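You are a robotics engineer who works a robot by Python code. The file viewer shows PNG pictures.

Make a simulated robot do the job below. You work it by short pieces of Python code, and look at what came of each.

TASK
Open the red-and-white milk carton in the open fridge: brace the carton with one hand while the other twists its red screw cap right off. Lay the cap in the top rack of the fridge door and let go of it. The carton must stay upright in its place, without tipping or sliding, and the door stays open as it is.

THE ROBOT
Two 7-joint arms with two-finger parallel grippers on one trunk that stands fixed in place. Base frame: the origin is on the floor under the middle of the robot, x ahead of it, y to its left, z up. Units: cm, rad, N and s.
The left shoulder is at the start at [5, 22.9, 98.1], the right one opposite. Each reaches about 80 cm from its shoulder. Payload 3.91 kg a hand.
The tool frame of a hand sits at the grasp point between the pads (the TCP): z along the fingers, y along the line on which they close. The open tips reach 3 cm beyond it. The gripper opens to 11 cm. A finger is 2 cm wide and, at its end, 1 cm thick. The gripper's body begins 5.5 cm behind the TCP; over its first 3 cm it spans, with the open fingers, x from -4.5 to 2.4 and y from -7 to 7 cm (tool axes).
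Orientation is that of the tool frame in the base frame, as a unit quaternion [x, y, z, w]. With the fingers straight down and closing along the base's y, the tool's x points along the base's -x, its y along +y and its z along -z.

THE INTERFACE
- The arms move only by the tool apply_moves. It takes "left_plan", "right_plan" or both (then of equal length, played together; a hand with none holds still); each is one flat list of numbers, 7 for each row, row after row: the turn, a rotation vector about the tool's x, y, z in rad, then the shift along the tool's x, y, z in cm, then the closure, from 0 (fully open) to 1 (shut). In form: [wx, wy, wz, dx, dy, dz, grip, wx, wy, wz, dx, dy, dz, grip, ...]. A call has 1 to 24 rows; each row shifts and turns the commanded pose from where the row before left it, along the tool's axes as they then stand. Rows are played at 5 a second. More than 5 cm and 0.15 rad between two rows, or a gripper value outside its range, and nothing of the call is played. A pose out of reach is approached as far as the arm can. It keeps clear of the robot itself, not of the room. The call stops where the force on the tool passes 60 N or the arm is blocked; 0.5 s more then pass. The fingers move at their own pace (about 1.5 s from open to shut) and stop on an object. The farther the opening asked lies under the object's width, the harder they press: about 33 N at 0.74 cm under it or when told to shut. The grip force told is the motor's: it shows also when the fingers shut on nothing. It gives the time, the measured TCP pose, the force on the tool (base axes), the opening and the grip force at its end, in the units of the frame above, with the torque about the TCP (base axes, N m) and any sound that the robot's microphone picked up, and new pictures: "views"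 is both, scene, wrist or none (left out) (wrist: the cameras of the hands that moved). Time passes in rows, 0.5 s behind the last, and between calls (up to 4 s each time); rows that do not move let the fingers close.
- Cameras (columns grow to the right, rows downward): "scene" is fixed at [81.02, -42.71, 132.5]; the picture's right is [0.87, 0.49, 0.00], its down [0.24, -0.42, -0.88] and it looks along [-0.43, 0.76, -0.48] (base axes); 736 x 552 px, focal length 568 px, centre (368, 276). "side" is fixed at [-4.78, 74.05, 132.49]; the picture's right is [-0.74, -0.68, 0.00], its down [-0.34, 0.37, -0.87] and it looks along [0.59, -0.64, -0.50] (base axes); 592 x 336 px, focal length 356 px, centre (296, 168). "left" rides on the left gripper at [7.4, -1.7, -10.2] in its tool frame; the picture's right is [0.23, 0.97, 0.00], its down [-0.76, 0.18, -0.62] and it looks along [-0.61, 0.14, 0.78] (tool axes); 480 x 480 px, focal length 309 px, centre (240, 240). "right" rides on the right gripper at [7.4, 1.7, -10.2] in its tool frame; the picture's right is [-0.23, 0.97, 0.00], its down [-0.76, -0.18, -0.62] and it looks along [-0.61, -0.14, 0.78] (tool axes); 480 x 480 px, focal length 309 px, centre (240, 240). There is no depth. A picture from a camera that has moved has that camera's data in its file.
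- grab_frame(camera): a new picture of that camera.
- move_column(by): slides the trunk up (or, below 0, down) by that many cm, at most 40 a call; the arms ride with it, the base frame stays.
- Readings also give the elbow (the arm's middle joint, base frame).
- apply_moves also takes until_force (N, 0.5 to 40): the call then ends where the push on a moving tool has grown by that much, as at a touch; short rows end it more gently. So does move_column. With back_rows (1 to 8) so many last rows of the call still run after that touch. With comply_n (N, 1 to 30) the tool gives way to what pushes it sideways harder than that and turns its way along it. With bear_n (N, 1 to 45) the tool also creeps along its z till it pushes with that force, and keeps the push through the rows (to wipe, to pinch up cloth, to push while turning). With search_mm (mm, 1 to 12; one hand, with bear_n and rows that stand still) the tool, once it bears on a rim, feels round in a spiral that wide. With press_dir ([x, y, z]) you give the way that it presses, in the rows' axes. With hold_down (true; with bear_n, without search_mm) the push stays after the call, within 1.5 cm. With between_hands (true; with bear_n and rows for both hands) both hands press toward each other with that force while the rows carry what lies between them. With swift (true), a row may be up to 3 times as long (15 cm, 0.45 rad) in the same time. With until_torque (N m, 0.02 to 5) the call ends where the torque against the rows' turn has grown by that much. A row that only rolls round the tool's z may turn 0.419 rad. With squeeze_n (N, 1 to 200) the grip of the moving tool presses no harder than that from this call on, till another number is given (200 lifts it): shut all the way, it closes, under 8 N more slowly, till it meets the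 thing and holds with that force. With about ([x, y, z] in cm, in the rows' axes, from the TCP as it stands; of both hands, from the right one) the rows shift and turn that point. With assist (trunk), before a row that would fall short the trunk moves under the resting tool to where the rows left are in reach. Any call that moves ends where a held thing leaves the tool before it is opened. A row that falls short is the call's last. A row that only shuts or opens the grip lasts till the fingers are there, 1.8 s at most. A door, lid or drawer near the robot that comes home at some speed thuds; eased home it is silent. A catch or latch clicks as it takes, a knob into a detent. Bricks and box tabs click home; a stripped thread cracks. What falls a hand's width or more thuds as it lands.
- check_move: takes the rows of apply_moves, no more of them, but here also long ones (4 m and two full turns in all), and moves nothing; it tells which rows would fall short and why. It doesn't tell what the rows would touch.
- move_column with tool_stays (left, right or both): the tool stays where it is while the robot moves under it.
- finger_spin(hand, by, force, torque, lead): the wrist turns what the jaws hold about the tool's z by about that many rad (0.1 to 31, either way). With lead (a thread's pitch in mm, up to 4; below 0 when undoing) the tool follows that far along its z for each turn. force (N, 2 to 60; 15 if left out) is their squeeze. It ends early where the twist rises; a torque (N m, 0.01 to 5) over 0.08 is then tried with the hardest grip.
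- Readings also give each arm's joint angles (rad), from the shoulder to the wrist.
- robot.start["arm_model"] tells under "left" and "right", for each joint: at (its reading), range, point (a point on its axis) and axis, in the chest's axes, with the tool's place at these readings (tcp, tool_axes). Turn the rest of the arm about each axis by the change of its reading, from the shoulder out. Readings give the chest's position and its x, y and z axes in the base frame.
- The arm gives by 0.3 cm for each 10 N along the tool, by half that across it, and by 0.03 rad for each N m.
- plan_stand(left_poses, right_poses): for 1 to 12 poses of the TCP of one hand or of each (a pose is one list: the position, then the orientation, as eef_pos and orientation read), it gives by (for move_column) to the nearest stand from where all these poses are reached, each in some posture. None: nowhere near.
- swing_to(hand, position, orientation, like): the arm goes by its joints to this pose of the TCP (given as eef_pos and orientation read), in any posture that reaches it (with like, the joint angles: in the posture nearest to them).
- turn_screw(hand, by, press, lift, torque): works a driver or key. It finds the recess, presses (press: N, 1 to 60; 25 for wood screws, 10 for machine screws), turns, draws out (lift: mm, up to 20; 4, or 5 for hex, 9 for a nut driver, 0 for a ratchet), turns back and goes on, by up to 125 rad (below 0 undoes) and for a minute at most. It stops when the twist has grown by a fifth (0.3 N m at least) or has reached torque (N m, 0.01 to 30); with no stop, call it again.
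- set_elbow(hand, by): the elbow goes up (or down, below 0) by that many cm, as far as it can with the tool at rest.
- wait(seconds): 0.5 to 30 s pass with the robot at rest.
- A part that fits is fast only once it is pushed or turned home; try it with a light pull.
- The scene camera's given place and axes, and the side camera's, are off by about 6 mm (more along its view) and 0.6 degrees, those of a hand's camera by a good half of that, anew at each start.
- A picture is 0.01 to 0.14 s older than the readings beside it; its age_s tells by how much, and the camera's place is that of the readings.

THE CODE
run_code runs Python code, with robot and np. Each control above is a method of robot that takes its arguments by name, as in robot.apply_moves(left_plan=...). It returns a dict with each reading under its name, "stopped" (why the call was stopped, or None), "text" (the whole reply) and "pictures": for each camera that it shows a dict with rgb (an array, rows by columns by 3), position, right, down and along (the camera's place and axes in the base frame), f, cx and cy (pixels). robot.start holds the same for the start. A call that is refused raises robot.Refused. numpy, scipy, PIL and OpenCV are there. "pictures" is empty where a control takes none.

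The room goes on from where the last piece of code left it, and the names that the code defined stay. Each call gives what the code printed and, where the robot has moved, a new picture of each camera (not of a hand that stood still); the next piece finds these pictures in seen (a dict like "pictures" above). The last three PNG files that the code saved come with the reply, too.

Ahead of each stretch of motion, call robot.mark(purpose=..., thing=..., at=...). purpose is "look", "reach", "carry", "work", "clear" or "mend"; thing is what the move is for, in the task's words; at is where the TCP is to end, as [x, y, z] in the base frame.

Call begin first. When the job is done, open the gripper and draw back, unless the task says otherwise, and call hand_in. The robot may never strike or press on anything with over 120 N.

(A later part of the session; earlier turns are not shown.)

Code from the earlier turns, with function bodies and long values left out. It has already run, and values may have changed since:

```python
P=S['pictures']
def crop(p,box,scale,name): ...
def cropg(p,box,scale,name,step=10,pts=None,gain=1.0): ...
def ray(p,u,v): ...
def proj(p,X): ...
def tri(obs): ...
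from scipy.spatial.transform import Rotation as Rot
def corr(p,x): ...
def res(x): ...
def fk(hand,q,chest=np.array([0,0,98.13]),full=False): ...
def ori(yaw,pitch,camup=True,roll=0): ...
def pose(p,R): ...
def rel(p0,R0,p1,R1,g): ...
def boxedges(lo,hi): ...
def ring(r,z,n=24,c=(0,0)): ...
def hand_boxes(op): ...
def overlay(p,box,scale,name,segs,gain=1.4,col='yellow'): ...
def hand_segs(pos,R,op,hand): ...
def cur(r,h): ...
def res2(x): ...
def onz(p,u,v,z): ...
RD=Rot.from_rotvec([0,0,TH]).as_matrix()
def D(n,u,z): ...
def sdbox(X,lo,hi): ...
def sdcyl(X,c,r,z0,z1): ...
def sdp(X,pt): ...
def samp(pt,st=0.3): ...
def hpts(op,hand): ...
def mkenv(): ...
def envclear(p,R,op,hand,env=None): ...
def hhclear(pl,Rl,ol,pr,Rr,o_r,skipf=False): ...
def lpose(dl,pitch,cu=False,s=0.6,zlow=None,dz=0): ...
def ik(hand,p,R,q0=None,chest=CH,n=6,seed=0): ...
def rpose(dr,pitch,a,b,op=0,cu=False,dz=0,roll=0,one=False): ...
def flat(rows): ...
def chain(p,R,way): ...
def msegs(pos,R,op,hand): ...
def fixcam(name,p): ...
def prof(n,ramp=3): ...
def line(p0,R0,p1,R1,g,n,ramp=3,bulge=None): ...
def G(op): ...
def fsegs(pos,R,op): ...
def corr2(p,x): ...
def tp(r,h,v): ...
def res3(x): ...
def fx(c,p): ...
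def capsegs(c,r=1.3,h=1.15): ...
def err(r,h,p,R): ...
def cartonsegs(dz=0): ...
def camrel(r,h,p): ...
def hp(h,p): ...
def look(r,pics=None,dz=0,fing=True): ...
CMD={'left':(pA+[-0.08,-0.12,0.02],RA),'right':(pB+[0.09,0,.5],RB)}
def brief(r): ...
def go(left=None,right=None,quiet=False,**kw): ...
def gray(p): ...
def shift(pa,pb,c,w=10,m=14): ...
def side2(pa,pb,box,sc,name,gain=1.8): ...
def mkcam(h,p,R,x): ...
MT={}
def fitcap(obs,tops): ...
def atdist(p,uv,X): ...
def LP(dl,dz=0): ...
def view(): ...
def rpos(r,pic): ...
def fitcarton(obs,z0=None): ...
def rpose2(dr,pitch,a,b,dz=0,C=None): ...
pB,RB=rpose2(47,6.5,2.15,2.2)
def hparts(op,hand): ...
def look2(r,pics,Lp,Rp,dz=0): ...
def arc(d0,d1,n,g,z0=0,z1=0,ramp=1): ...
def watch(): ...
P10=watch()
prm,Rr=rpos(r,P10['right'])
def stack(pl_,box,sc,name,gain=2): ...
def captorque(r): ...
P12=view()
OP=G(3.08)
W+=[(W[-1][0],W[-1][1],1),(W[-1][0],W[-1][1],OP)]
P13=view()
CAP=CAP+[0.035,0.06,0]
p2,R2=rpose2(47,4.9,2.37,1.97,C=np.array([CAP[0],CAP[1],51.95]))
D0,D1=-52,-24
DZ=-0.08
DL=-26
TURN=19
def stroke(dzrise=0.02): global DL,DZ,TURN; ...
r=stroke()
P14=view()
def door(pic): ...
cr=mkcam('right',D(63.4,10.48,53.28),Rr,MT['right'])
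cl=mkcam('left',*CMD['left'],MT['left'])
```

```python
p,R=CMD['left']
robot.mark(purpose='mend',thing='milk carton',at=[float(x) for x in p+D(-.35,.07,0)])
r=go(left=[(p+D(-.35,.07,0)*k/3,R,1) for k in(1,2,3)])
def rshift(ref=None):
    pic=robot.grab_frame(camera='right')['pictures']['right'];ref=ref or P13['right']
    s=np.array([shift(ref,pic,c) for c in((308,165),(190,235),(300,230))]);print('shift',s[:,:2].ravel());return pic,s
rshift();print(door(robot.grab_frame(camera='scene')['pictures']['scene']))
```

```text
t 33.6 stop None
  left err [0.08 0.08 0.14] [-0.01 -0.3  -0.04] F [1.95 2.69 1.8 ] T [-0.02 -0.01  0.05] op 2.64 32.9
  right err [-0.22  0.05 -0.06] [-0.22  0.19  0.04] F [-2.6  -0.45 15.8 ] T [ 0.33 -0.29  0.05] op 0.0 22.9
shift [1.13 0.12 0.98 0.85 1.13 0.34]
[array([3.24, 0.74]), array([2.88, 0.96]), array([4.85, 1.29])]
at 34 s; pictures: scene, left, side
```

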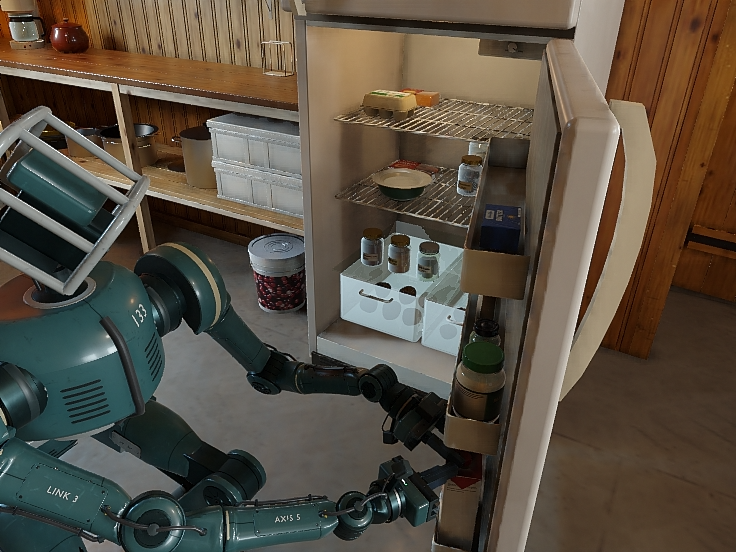

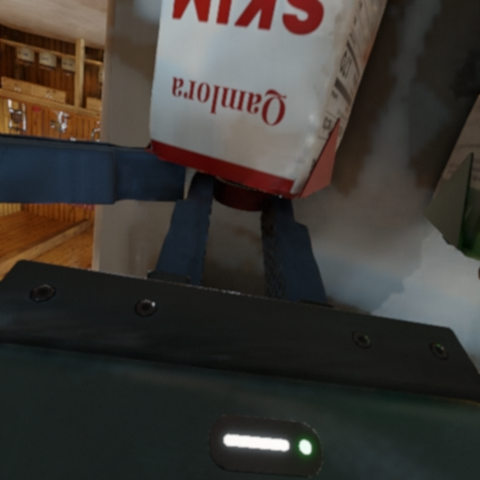

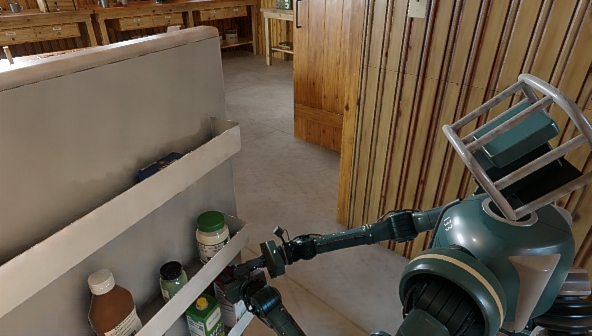

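```python
CAP=np.array([66.84,15.24,53.75]);DZ=-0.1
robot.mark(purpose='work',thing='red screw cap',at=[float(x) for x in LP(D1)[0]])
def back(n=6):
    off=CMD['left'][0]-LP(DL,DZ)[0]
    W=[(*CMD['left'],OP)]
    for t in prof(n,1):
        p,R=LP(DL+(D0-DL)*t,DZ);W.append((p+off*(1-t),R,OP))
    return W
r=go(left=back());DL=D0
rshift();print(door(robot.grab_frame(camera='scene')['pictures']['scene']))
P15=view();look2(r,P15,(CMD['left'][0]+[0,0,.15],CMD['left'][1]),(D(63.4,10.48,53.28),Rr),dz=.1)
cropg(robot.grab_frame(camera='side')['pictures']['side'],(180,240,290,336),9,'c.png',gain=2)
```

```text
t 35.6 stop None
  left err [-0.02 -0.07  0.13] [ 0.15 -0.26 -0.03] F [ 1.    2.22 -0.8 ] T [0.04 0.03 0.08] op 3.16 0.8
  right err [-0.21  0.09  0.04] [-0.22  0.19  0.04] F [-0.77 -1.35 16.8 ] T [ 0.34 -0.27  0.  ] op 0.0 23.9
shift [ 8.48 -6.19 13.15 -5.26 14.   -3.44]
[array([0.23, 0.15]), array([7.39, 2.7 ]), array([14.  ,  1.43])]
at 36 s; pictures: scene, left, side, a.png, b.png, c.png
```

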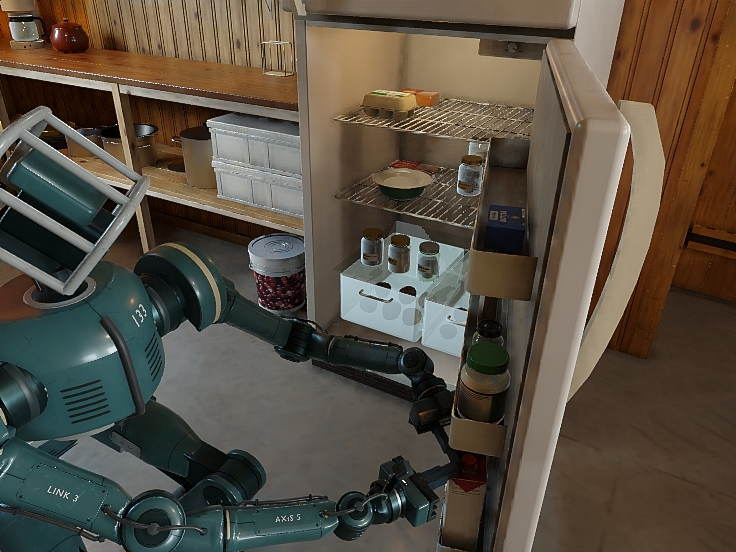

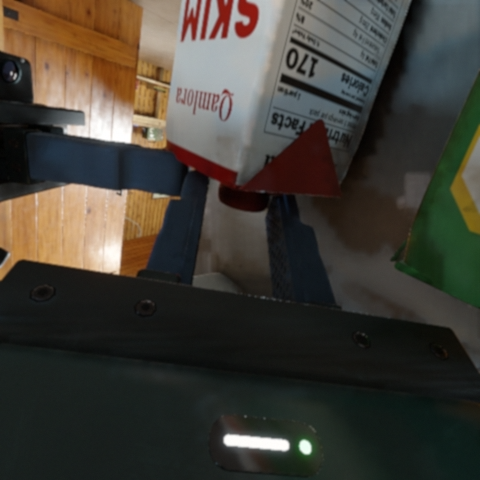

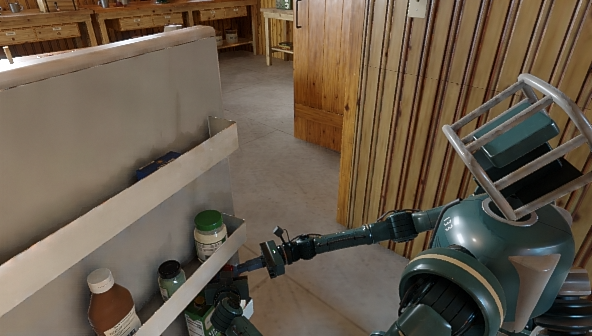

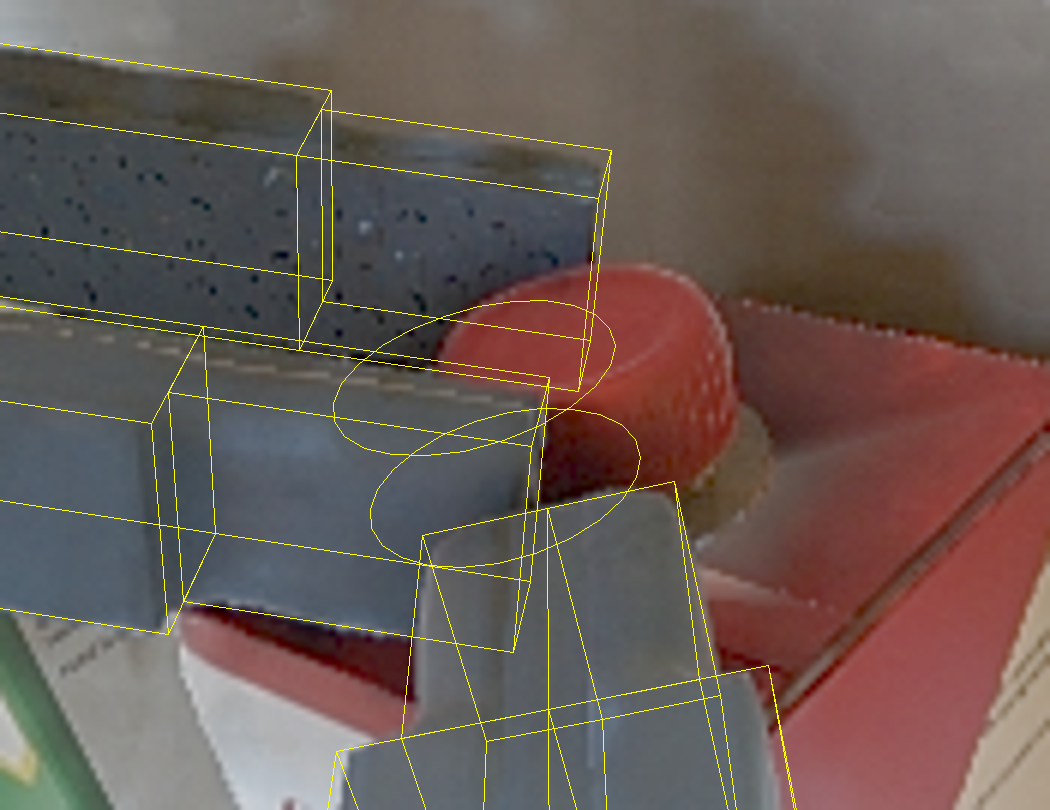

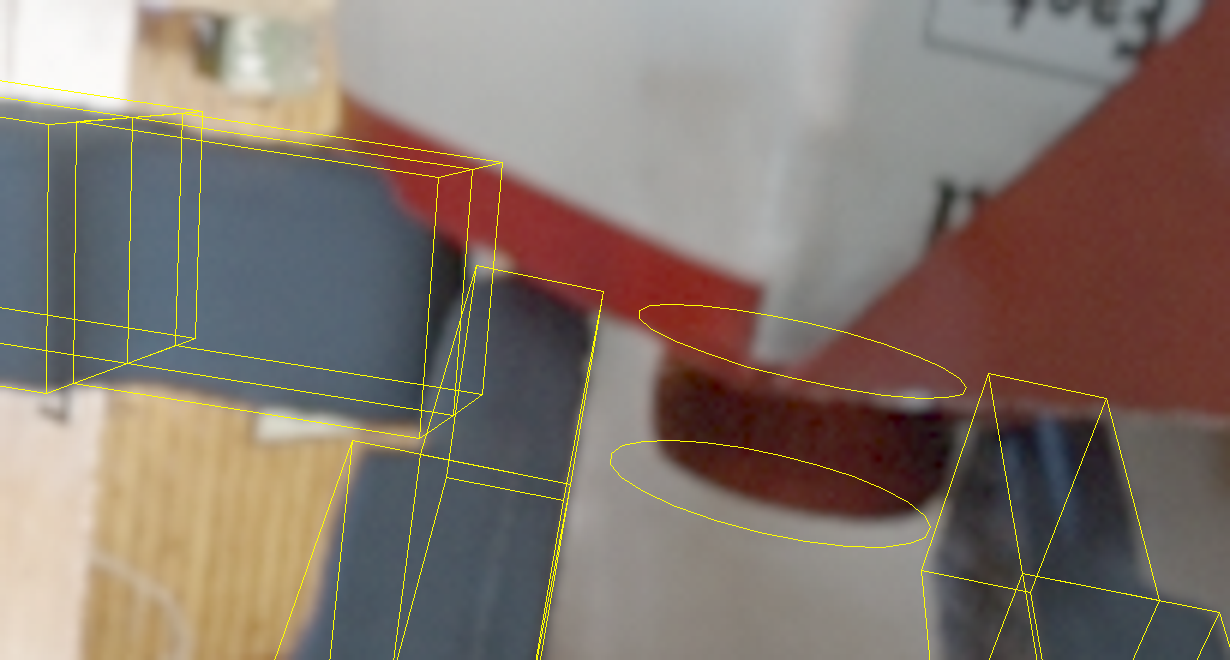

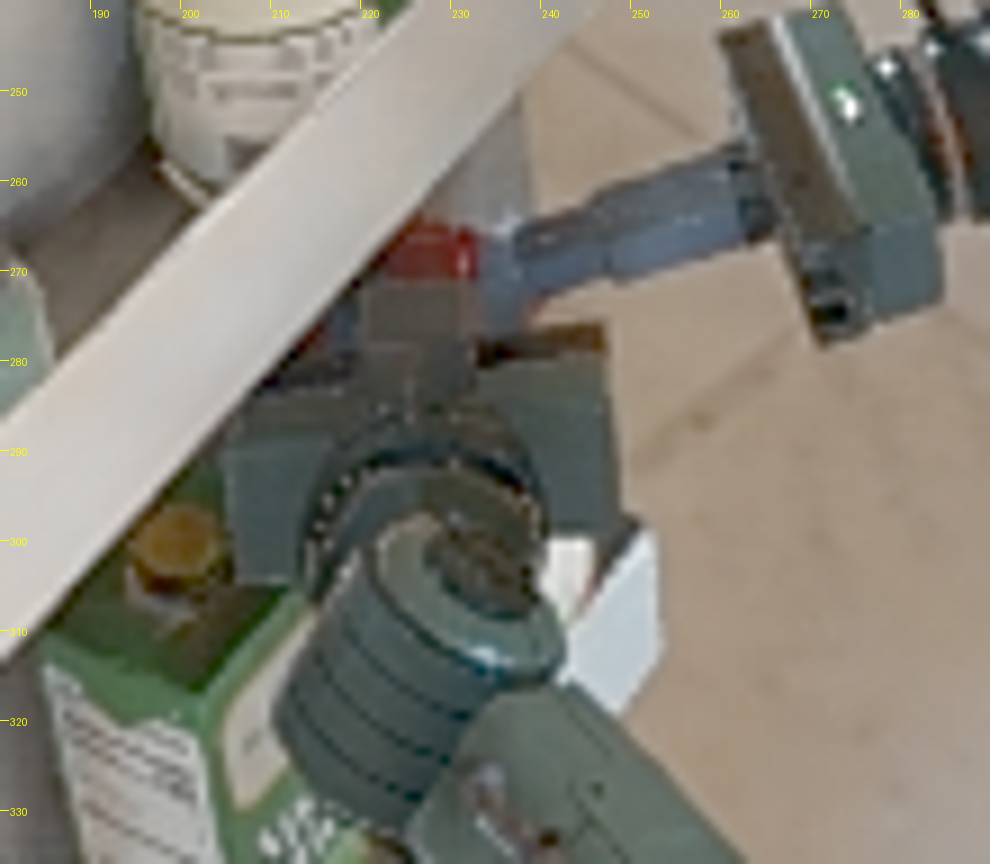

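```python
P15['scene']=seen['scene']
rshift(P15['right'])
Rr=cur(r,'right')[1];CMD['right']=(D(63.38,10.48,53.3),Rr)
robot.mark(purpose='mend',thing='brace the milk carton',at=[float(x) for x in CMD['right'][0]+[0,0,.65]])
p=CMD['right'][0]
r=go(right=[(p+[0,0,z],Rr,1) for z in(.15,.4,.65)])
P16=view();prm,Rr=rpos(r,P16['right']);print(r['right_joint angles'],r['chest position'])
rshift(P15['right'])
cropg(P16['right'],(150,110,360,260),5,'a.png',gain=2);cropg(P16['left'],(130,110,360,230),5,'b.png',gain=2)
```

```text
shift [-0.08  0.02 -0.01 -0.   -0.03  0.  ]
t 36.4 stop None
  left err [ 0.02 -0.1   0.17] [ 0.01 -0.36  0.05] F [1.06 1.68 2.6 ] T [ 0.   -0.07  0.1 ] op 3.16 1.3
  right err [ 0.04 -0.11 -0.43] [-0.53  0.34 -0.29] F [-0.71 -0.74  6.6 ] T [ 0.13 -0.11  0.  ] op 0.0 23.3
right pos [63.42 10.37 53.52] [63.44 10.48 53.47] [63.43 10.38 53.43]
[0.976, -0.328, -1.161, 0.552, -0.457, 0.258, -1.95] [0.01, -0.07, 77.99]
shift [-1.18 -1.09 -1.11 -1.68 -1.5  -0.58]
at 36 s; pictures: scene, side, a.png, b.png
```

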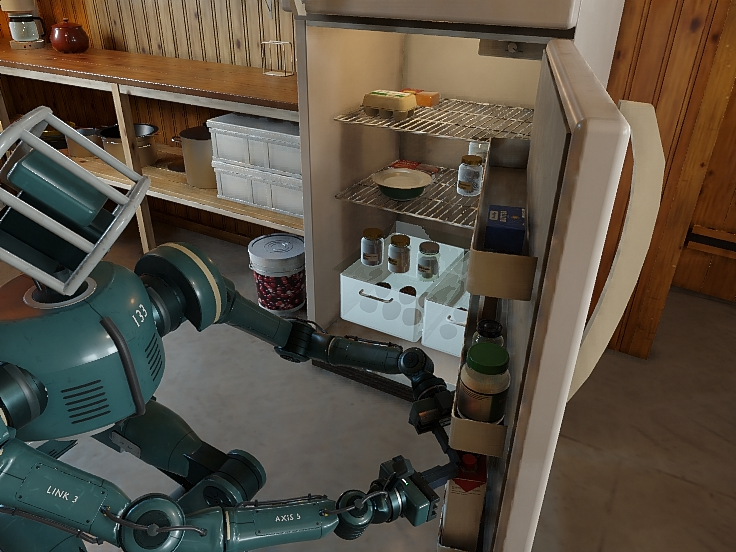

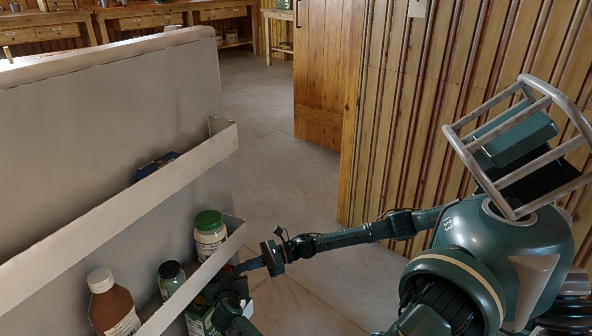

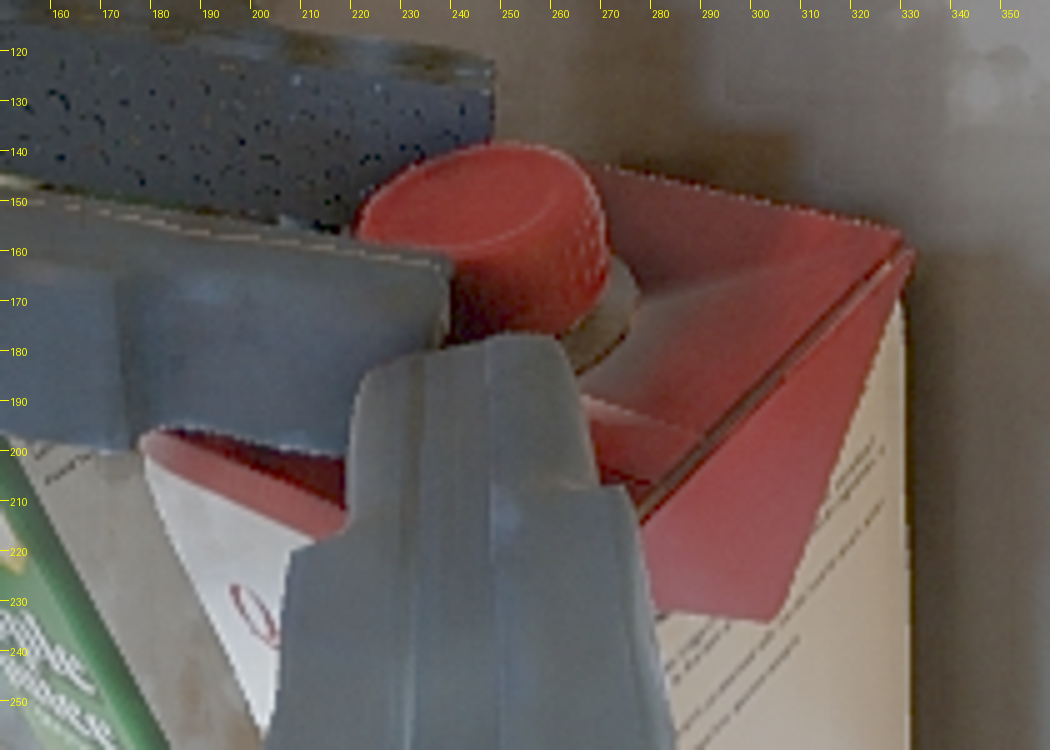

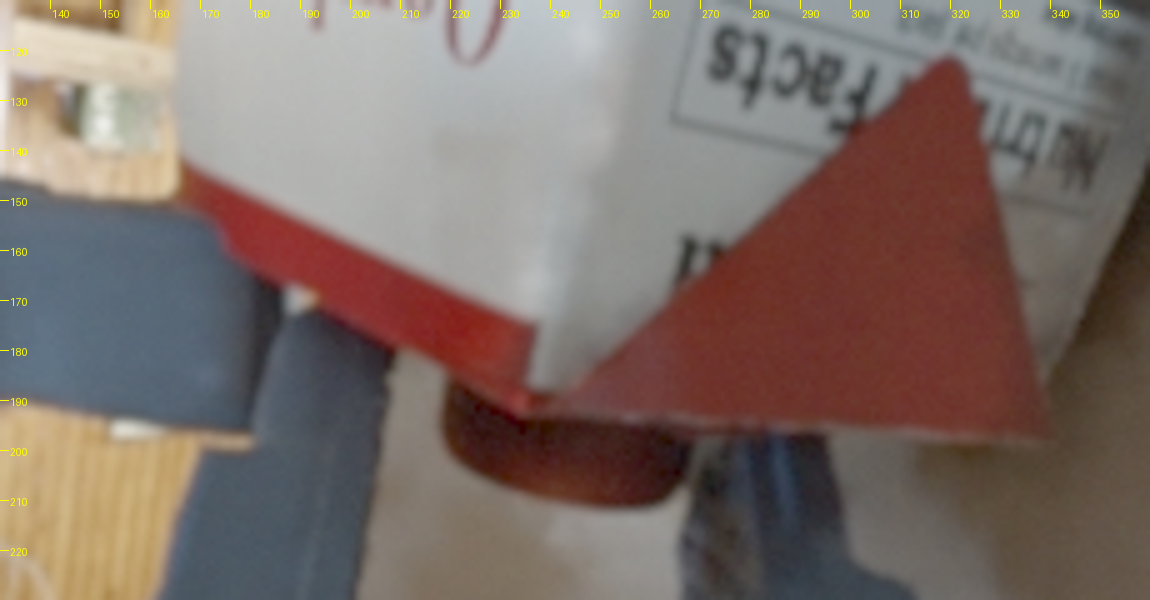

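```python
cr=mkcam('right',prm,Rr,MT['right']);cl=mkcam('left',*CMD['left'],MT['left'])
print(fitcarton([(cr,'ff',(177,196.5)),(cr,'nb',(332.3,157.3))],52.35))
print(fitcarton([(cl,'nf',(162,151)),(cl,'ff',(236,193.7)),(cl,'fb',(340.5,198.7))]))
CAP=np.array([67.7,15.1,53.9])
print(fitcap([(cl,(218.6,193)),(cl,(268,199)),(cr,(221.3,158)),(cr,(271.7,160))],[(cr,(243.5,149.3))]))
CAP=np.array([66.84,15.24,53.75])
```

```text
(array([67.79, 14.68, 52.28,  7.11]), array([-0.45, -0.05,  0.35, -0.22, -0.68]))
(array([67.72, 14.6 , 52.32,  5.18]), array([-0.77,  2.79,  0.22, -1.96,  0.44,  0.  ]))
(array([67.63, 14.6 , 54.18]), np.float64(1.272360311675625), array([-0.03, -0.03,  0.03,  0.03, -0.  ]))
at 36 s; pictures: none, as the robot has not moved
```

```python
R0=Rot.from_rotvec(RD@np.radians([-.3,.25,0])).as_matrix()@Rr   # unloaded
print(np.degrees(RB.T@Rot.from_matrix(R0@RB.T).as_rotvec()))
CMD['right']=(D(63.42,10.38,53.1),RB)
CR_=np.array([66.45,15.3,52.38])
pB,RB2=rpose2(50,4,1.75,2.42);print(RD.T@pB)
p=CMD['right'][0]
WR=[(p+[0,0,.4],RB,1),(p+[0,0,.8],RB,1)];WR+=line(WR[-1][0],RB,pB+[0,0,.4],RB2,1,4,ramp=1)
CAP=np.array([67.75,14.9,53.75])
pG,RG=LP(-50,0.05);p,R=CMD['left']
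WL=[(p+[0,0,.05],R,OP),(p+.15*R[:,1]+[0,0,.1],R,G(3.5))];WL+=line(WL[-1][0],R,pG,RG,G(3.8),4,ramp=1)
print([hhclear(a[0],a[1],11*(1-a[2]),b[0],b[1],0)[0] for a,b in zip(WL,WR)])
robot.mark(purpose='mend',thing='red screw cap',at=[float(x) for x in pG])
r=go(left=WL,right=WR)
P17=view();prm,Rr=rpos(r,P17['right']);print(r['right_joint angles'],r['chest position'])
cropg(P17['right'],(150,110,360,260),5,'a.png',gain=2);cropg(P17['left'],(130,110,360,230),5,'b.png',gain=2)
```

```text
[ 0.19  0.38 -0.29]
[63.59 10.   53.59]
[0.13, 0.05, -0.0, 0.13, 0.25, 0.33]
t 38.5 stop None
  left err [0.01 0.09 0.08] [-0.16 -0.37 -0.09] F [-0.61  0.06  0.3 ] T [ 0.01 -0.02  0.02] op 3.81 0.0
  right err [-0.15  0.06 -0.11] [-0.01 -0.15 -0.35] F [-0.18 -0.68  0.  ] T [-0.    0.02 -0.01] op 0.0 23.8
right pos [63.44 10.06 53.88] [63.63 10.03 53.96] [63.59 10.15 54.09]
[0.986, -0.344, -1.112, 0.483, -0.449, 0.368, -1.995] [-0.05, 0.11, 78.21]
at 39 s; pictures: scene, right, left, side, a.png, b.png
```

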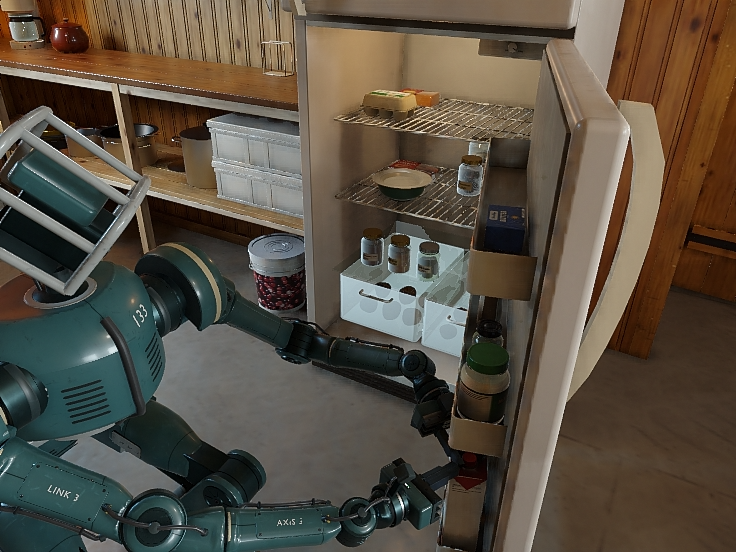

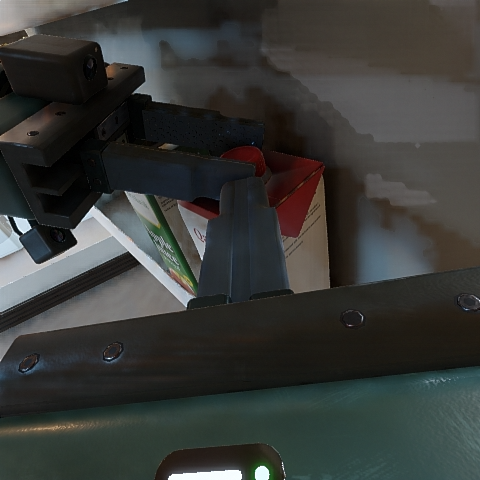

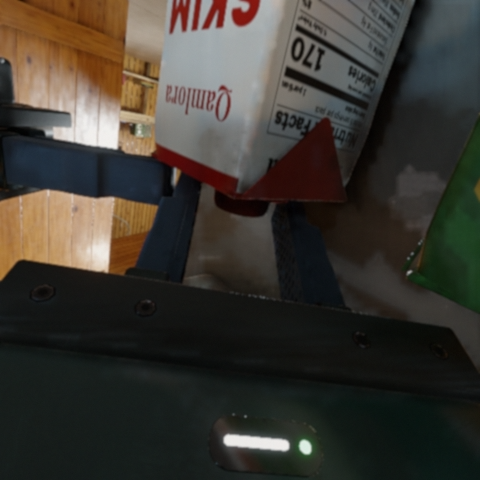

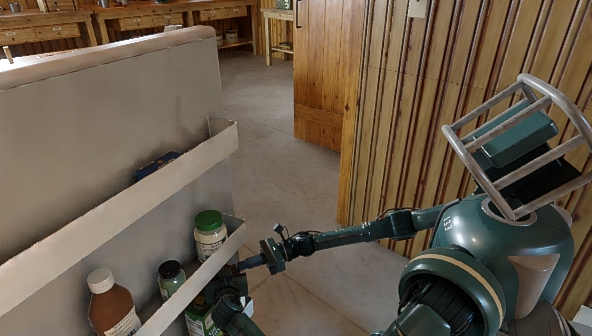

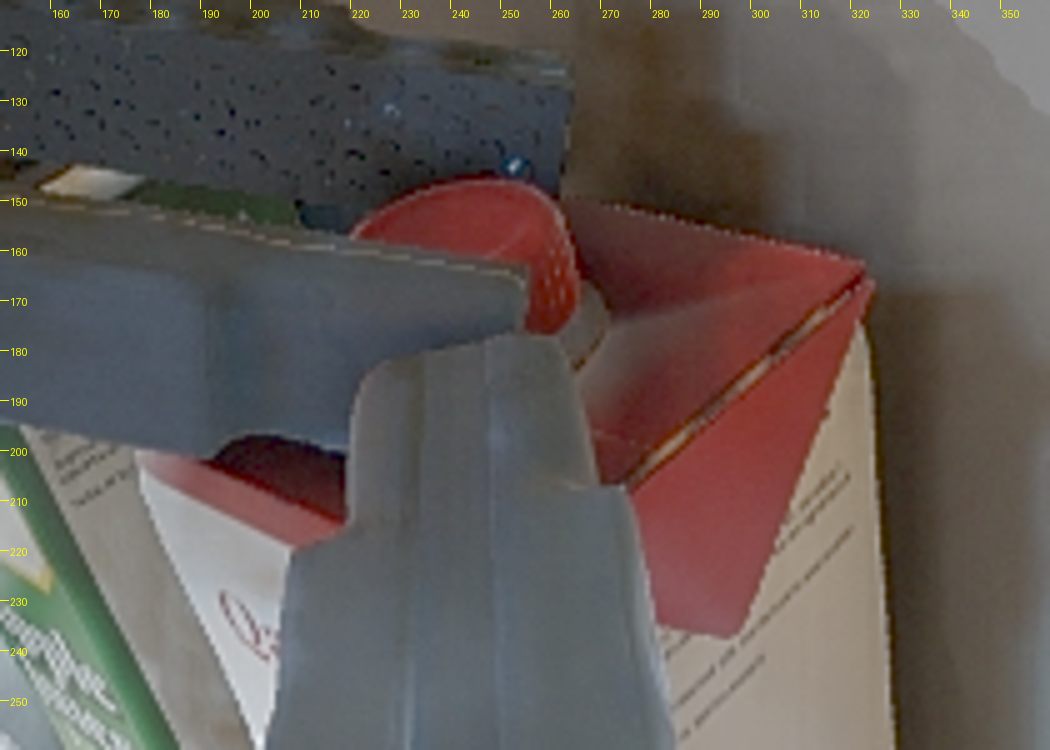

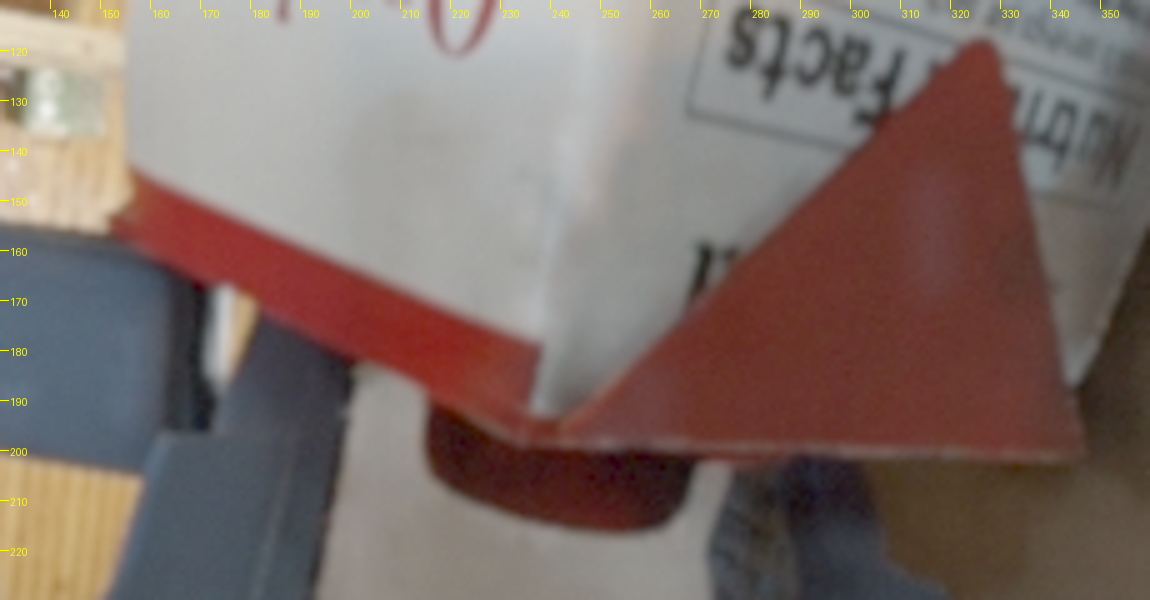

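```python
cl=mkcam('left',*CMD['left'],MT['left']);cr=mkcam('right',*CMD['right'],MT['right'])
print(fitcarton([(cl,'nf',(151.5,155)),(cl,'ff',(237,199.7)),(cl,'fb',(347,202))]),fitcarton([(cr,'ff',(175.5,200)),(cr,'nb',(324.3,163.3))],52.45))
p,R=CMD['left'];p=p+.12*R[:,1]
W=[(p,R,G(3.3)),(p,R,1)]
dv=D(-1.3,.17,0)
W+=[(p+dv*t-[0,0,.08],R,1) for t in prof(9,3)]
robot.mark(purpose='mend',thing='fridge door',at=[float(x) for x in W[-1][0]])
r=go(left=W)
P18=view();print(door(robot.grab_frame(camera='scene')['pictures']['scene']))
cropg(P18['right'],(150,110,360,260),5,'a.png',gain=2);cropg(P18['left'],(130,110,360,230),5,'b.png',gain=2)
side2(P['scene'],robot.grab_frame(camera='scene')['pictures']['scene'],(420,440,495,552),8,'c.png')
```

```text
(array([67.71, 15.11, 52.43,  5.31]), array([-0.18,  0.  ,  0.24, -0.7 , -0.17,  0.99])) (array([67.79, 15.12, 52.41,  9.19]), array([-0.31, -0.05,  0.24, -0.14, -0.43]))
t 41.4 stop None
  left err [-0.02  0.11  0.15] [-0.11 -0.29 -0.11] F [-0.24 -0.14  2.4 ] T [-0.02 -0.06 -0.02] op 2.62 33.2
  right err [-0.16  0.07 -0.11] [-0.01 -0.15 -0.35] F [-0.15 -0.58 -0.1 ] T [0.01 0.02 0.  ] op 0.0 23.6
[array([-0.05, -0.03]), array([ 0.25, -0.06]), array([-0.03,  0.08])]
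at 41 s; pictures: scene, left, side, a.png, b.png, c.png
```

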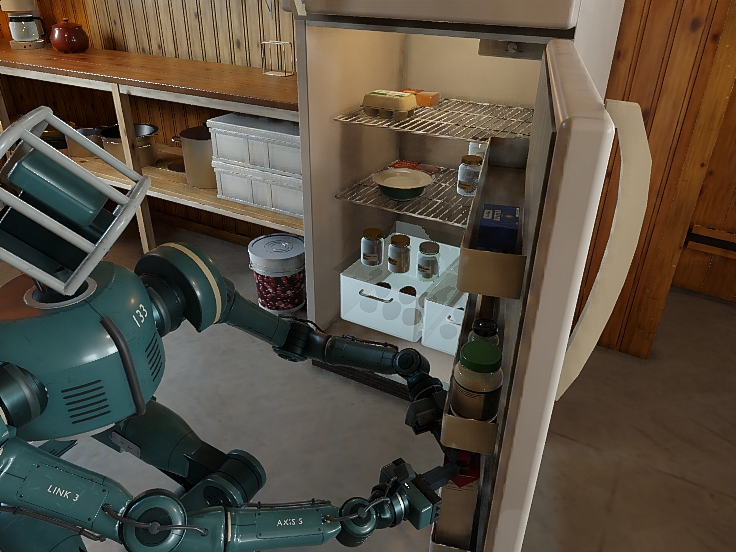

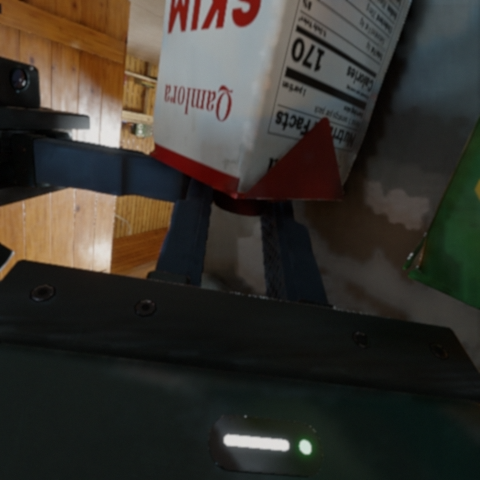

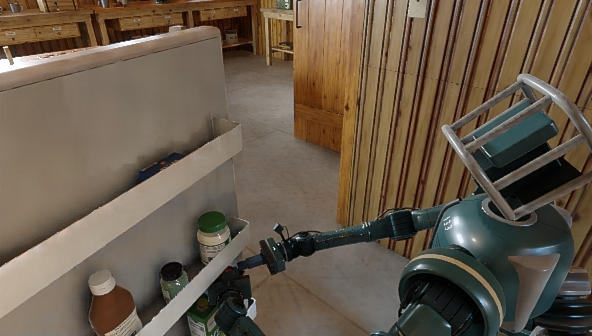

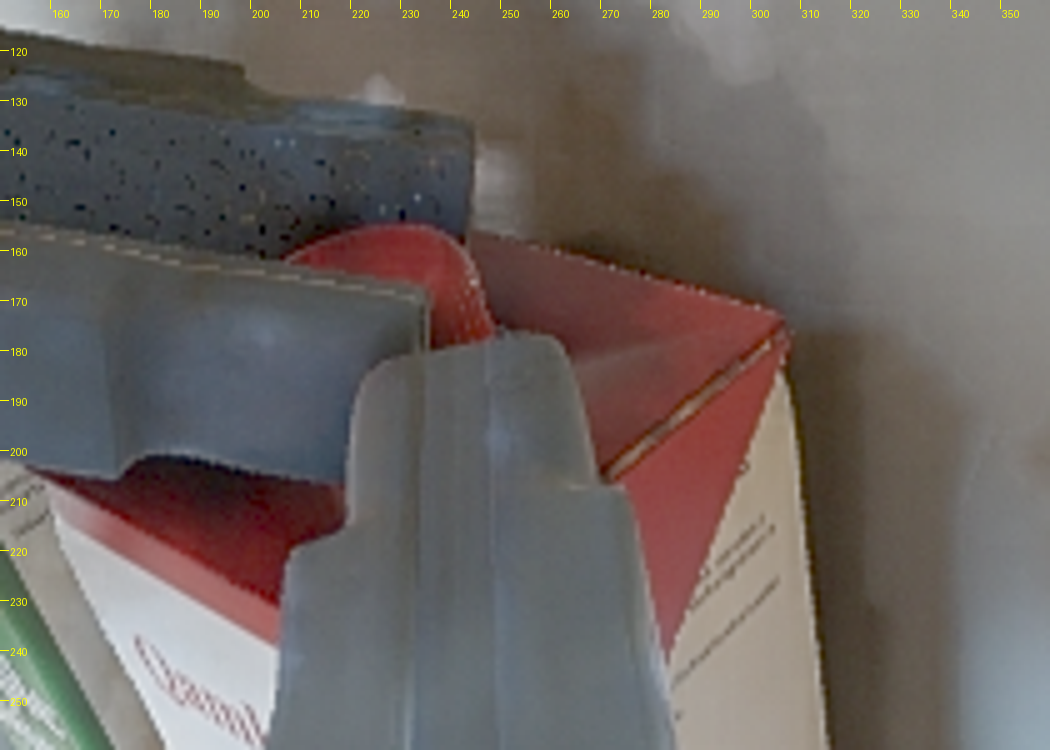

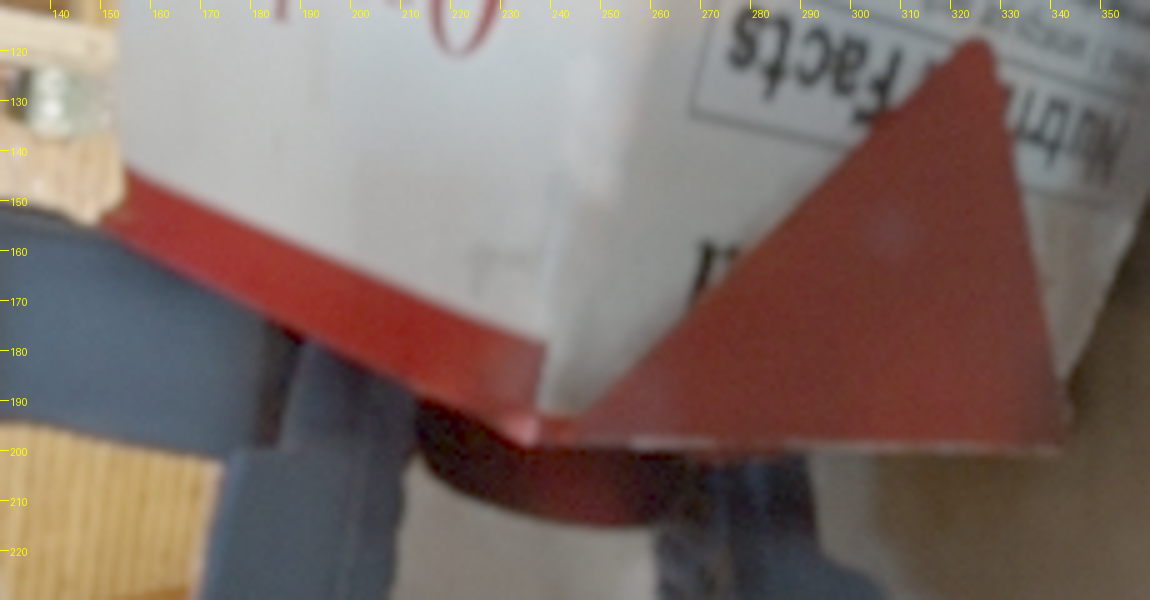

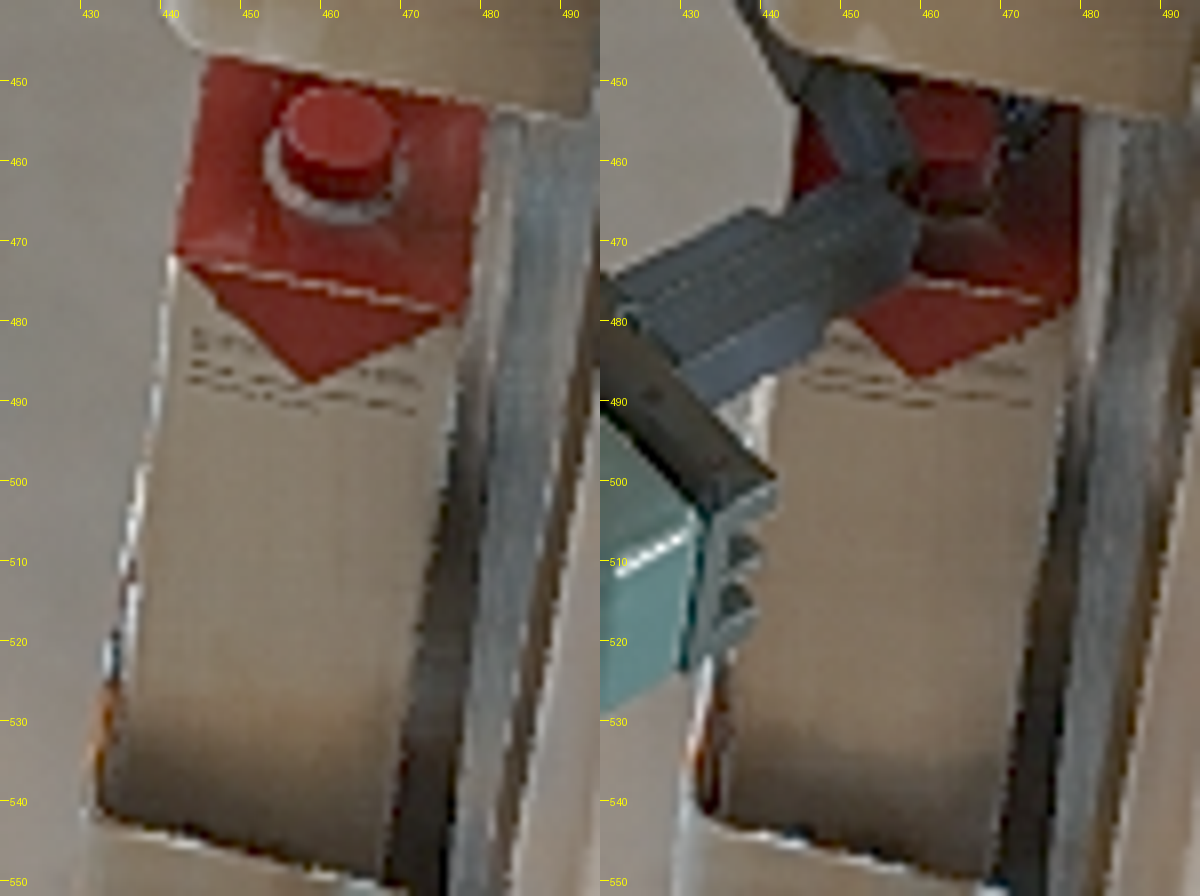

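```python
robot.mark(purpose='work',thing='brace the milk carton',at=[float(x) for x in pB])
r=go(right=[(pB+[0,0,z],RB2,1) for z in(.2,0,-.15,-.27,-.36)])
CAP=np.array([66.47,15.22,53.75]);SS=0.6;DZ=-0.08
print(RD.T@(LP(-50,DZ)[0]-CMD['left'][0]))
ENV={'wall':('b',[71.3,3,20],[79,80,122]),'mid':('b',[62.6,8.7,61.75],[71.4,69,69]),'top':('b',[62.5,8.7,91.9],[71.4,69,99]),'bot':('b',[62.6,8.7,30],[71.4,69,37.1]),
 'juice':('b',[62.95,23.75,30],[69.6,30.5,52.4]),'jcap':('c',np.array([66.25,27.1]),1.35,52,53.85)}
p2,R2=rpose2(50,3.5,1.75,2.42,C=np.array([CAP[0],CAP[1],52.2]))
print([(dl,hhclear(*LP(dl,DZ),3.08,p2,R2,0)[0]) for dl in(-52,-40,-30,-24,-22,-20,-18,-16)])
print([(dl,envclear(*LP(dl,DZ),3.08,'left')) for dl in(-48,-50,-52)])
REF=robot.grab_frame(camera='right')['pictures']['right']
def rshift(ref=None):
    pic=robot.grab_frame(camera='right')['pictures']['right'];ref=ref or REF
    s=np.array([shift(ref,pic,c) for c in((302,175),(188,243),(298,232))]);print('   shift',np.median(s[:,:2],0));return pic,np.median(s[:,:2],0)
if 3<r['right_wrist_force'][2]<9:
    robot.mark(purpose='work',thing='red screw cap',at=[float(x) for x in LP(-20)[0]])
    r=go(left=arc(-50,-20,6,1,DZ,DZ+.02));DZ+=.02;DL=-20;TURN+=30;print(captorque(r))
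    rshift();P19=view()
```

```text
t 42.7 stop None
  left err [-0.03  0.1   0.11] [-0.05 -0.33 -0.2 ] F [-0.62  0.78  1.8 ] T [-0.02 -0.07  0.03] op 2.62 33.0
  right err [-0.03  0.11  0.25] [ 0.25 -0.4   0.01] F [ 0.92 -0.45  5.8 ] T [ 0.09 -0.08  0.02] op 0.0 22.9
[-0.01 -0.   -0.05]
[(-52, 0.14), (-40, 0.32), (-30, 0.31), (-24, 0.27), (-22, 0.24), (-20, 0.22), (-18, 0.19), (-16, 0.16)]
[(-48, (0.8, 'box', 'mid')), (-50, (0.63, 'body', 'jcap')), (-52, (0.43, 'body', 'jcap'))]
t 44.3 stop None
  left err [0.   0.14 0.32] [-0.   -0.33 -0.35] F [-0.58  0.57  1.3 ] T [-0.03 -0.1   0.  ] op 2.62 32.6
  right err [-0.04  0.12  0.24] [ 0.32 -0.38 -0.06] F [ 0.18 -0.88  4.9 ] T [ 0.22 -0.16 -0.02] op 0.0 22.9
-0.005683836368759534
   shift [-0.11  0.45]
at 44 s; pictures: scene, right, left, side, a.png, b.png
```

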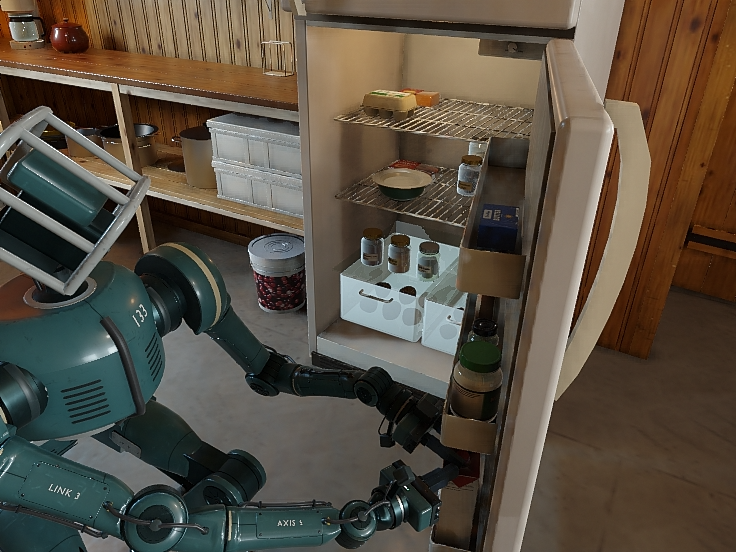

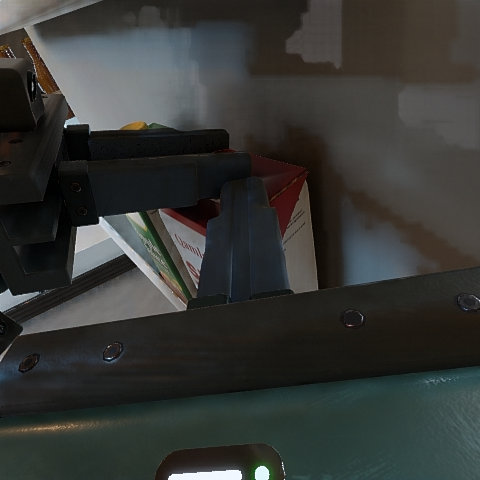

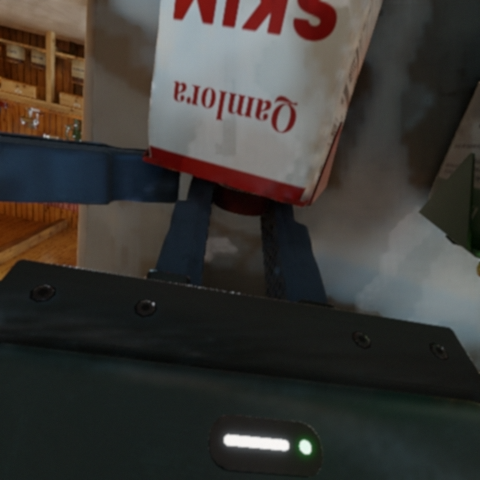

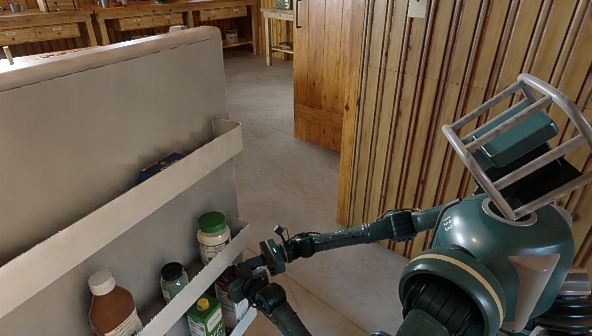

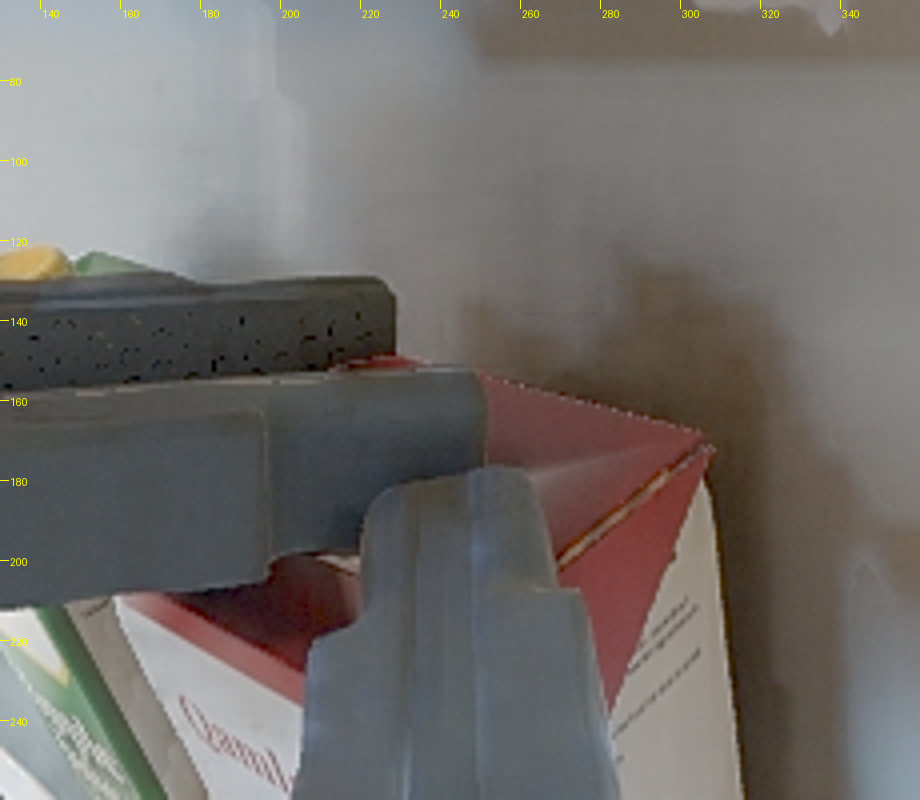

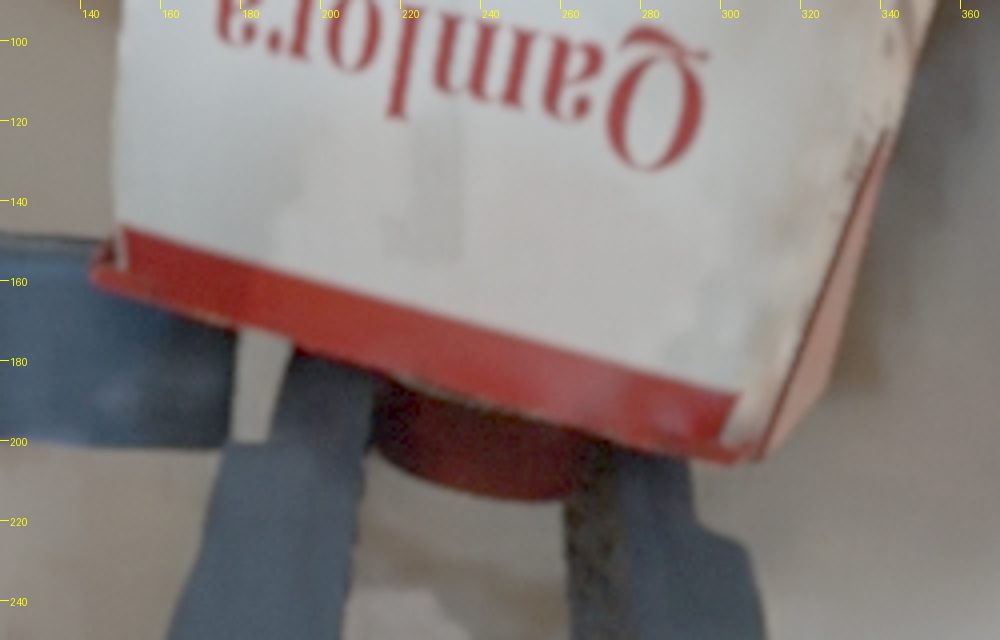

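```python
print([(dl,hhclear(*LP(dl,DZ),3.08,p2,R2,0),hhclear(*LP(dl,DZ),3.08,p2,R2,0,True)[0]) for dl in(-16,-14,-12,-10)])
print(robot.check_move(left_plan=chain(*CMD['left'],[(*LP(dl,DZ),1) for dl in(-28,-35,-42,-49,-42,-35,-28,-21,-14,-10)]))['text'])
D0,D1=-49,-14
def stroke(dzrise=0.025,pull=0):
    global DZ,DL,TURN
    W=back(6);W+=[W[-1],(W[-1][0],W[-1][1],1)]
    W+=arc(D0,D1,6,1,DZ,DZ+dzrise)
    if pull: W+=[(W[-1][0]+[0,0,pull],W[-1][1],1)]
    rr=go(left=W,quiet=True);DZ+=dzrise;DL=D1;TURN+=D1-D0
    print('turn',TURN,'t',rr['time'],rr['stopped'],'FL',RD.T@np.array(rr['left_wrist_force']),'tq',round(captorque(rr),2),'op',rr['left_opening'],'eL',err(rr,'left',*CMD['left'])[0],'FR',RD.T@np.array(rr['right_wrist_force']))
    for l in rr['text'].split('\n'):
        if not l.startswith(('time','left_','right_','left joints','right joints','trunk','chest')):print('  >',l)
    return rr
r=stroke();rshift();P20=view();print(door(robot.grab_frame(camera='scene')['pictures']['scene']))
```

```text
[(-16, (0.16, 'r:f-1_0', 'l:f-1_0'), 2.9), (-14, (0.12, 'r:f-1_0', 'l:f-1_0'), 2.59), (-12, (0.08, 'r:f-1_0', 'l:f-1_0'), 2.28), (-10, (0.04, 'r:f-1_0', 'l:f-1_0'), 1.95)]
every row is in reach
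turn 112 t 48.1 None FL [-0.27  1.73  1.3 ] tq -0.0 op 2.62 eL [-0.07  0.1   0.23] FR [-0.96 -0.89  4.7 ]
   shift [-2.27  1.28]
[array([-1.78, -0.34]), array([-0.21, -0.13]), array([-2.2 ,  0.31])]
at 48 s; pictures: scene, left, side, a.png, b.png
```

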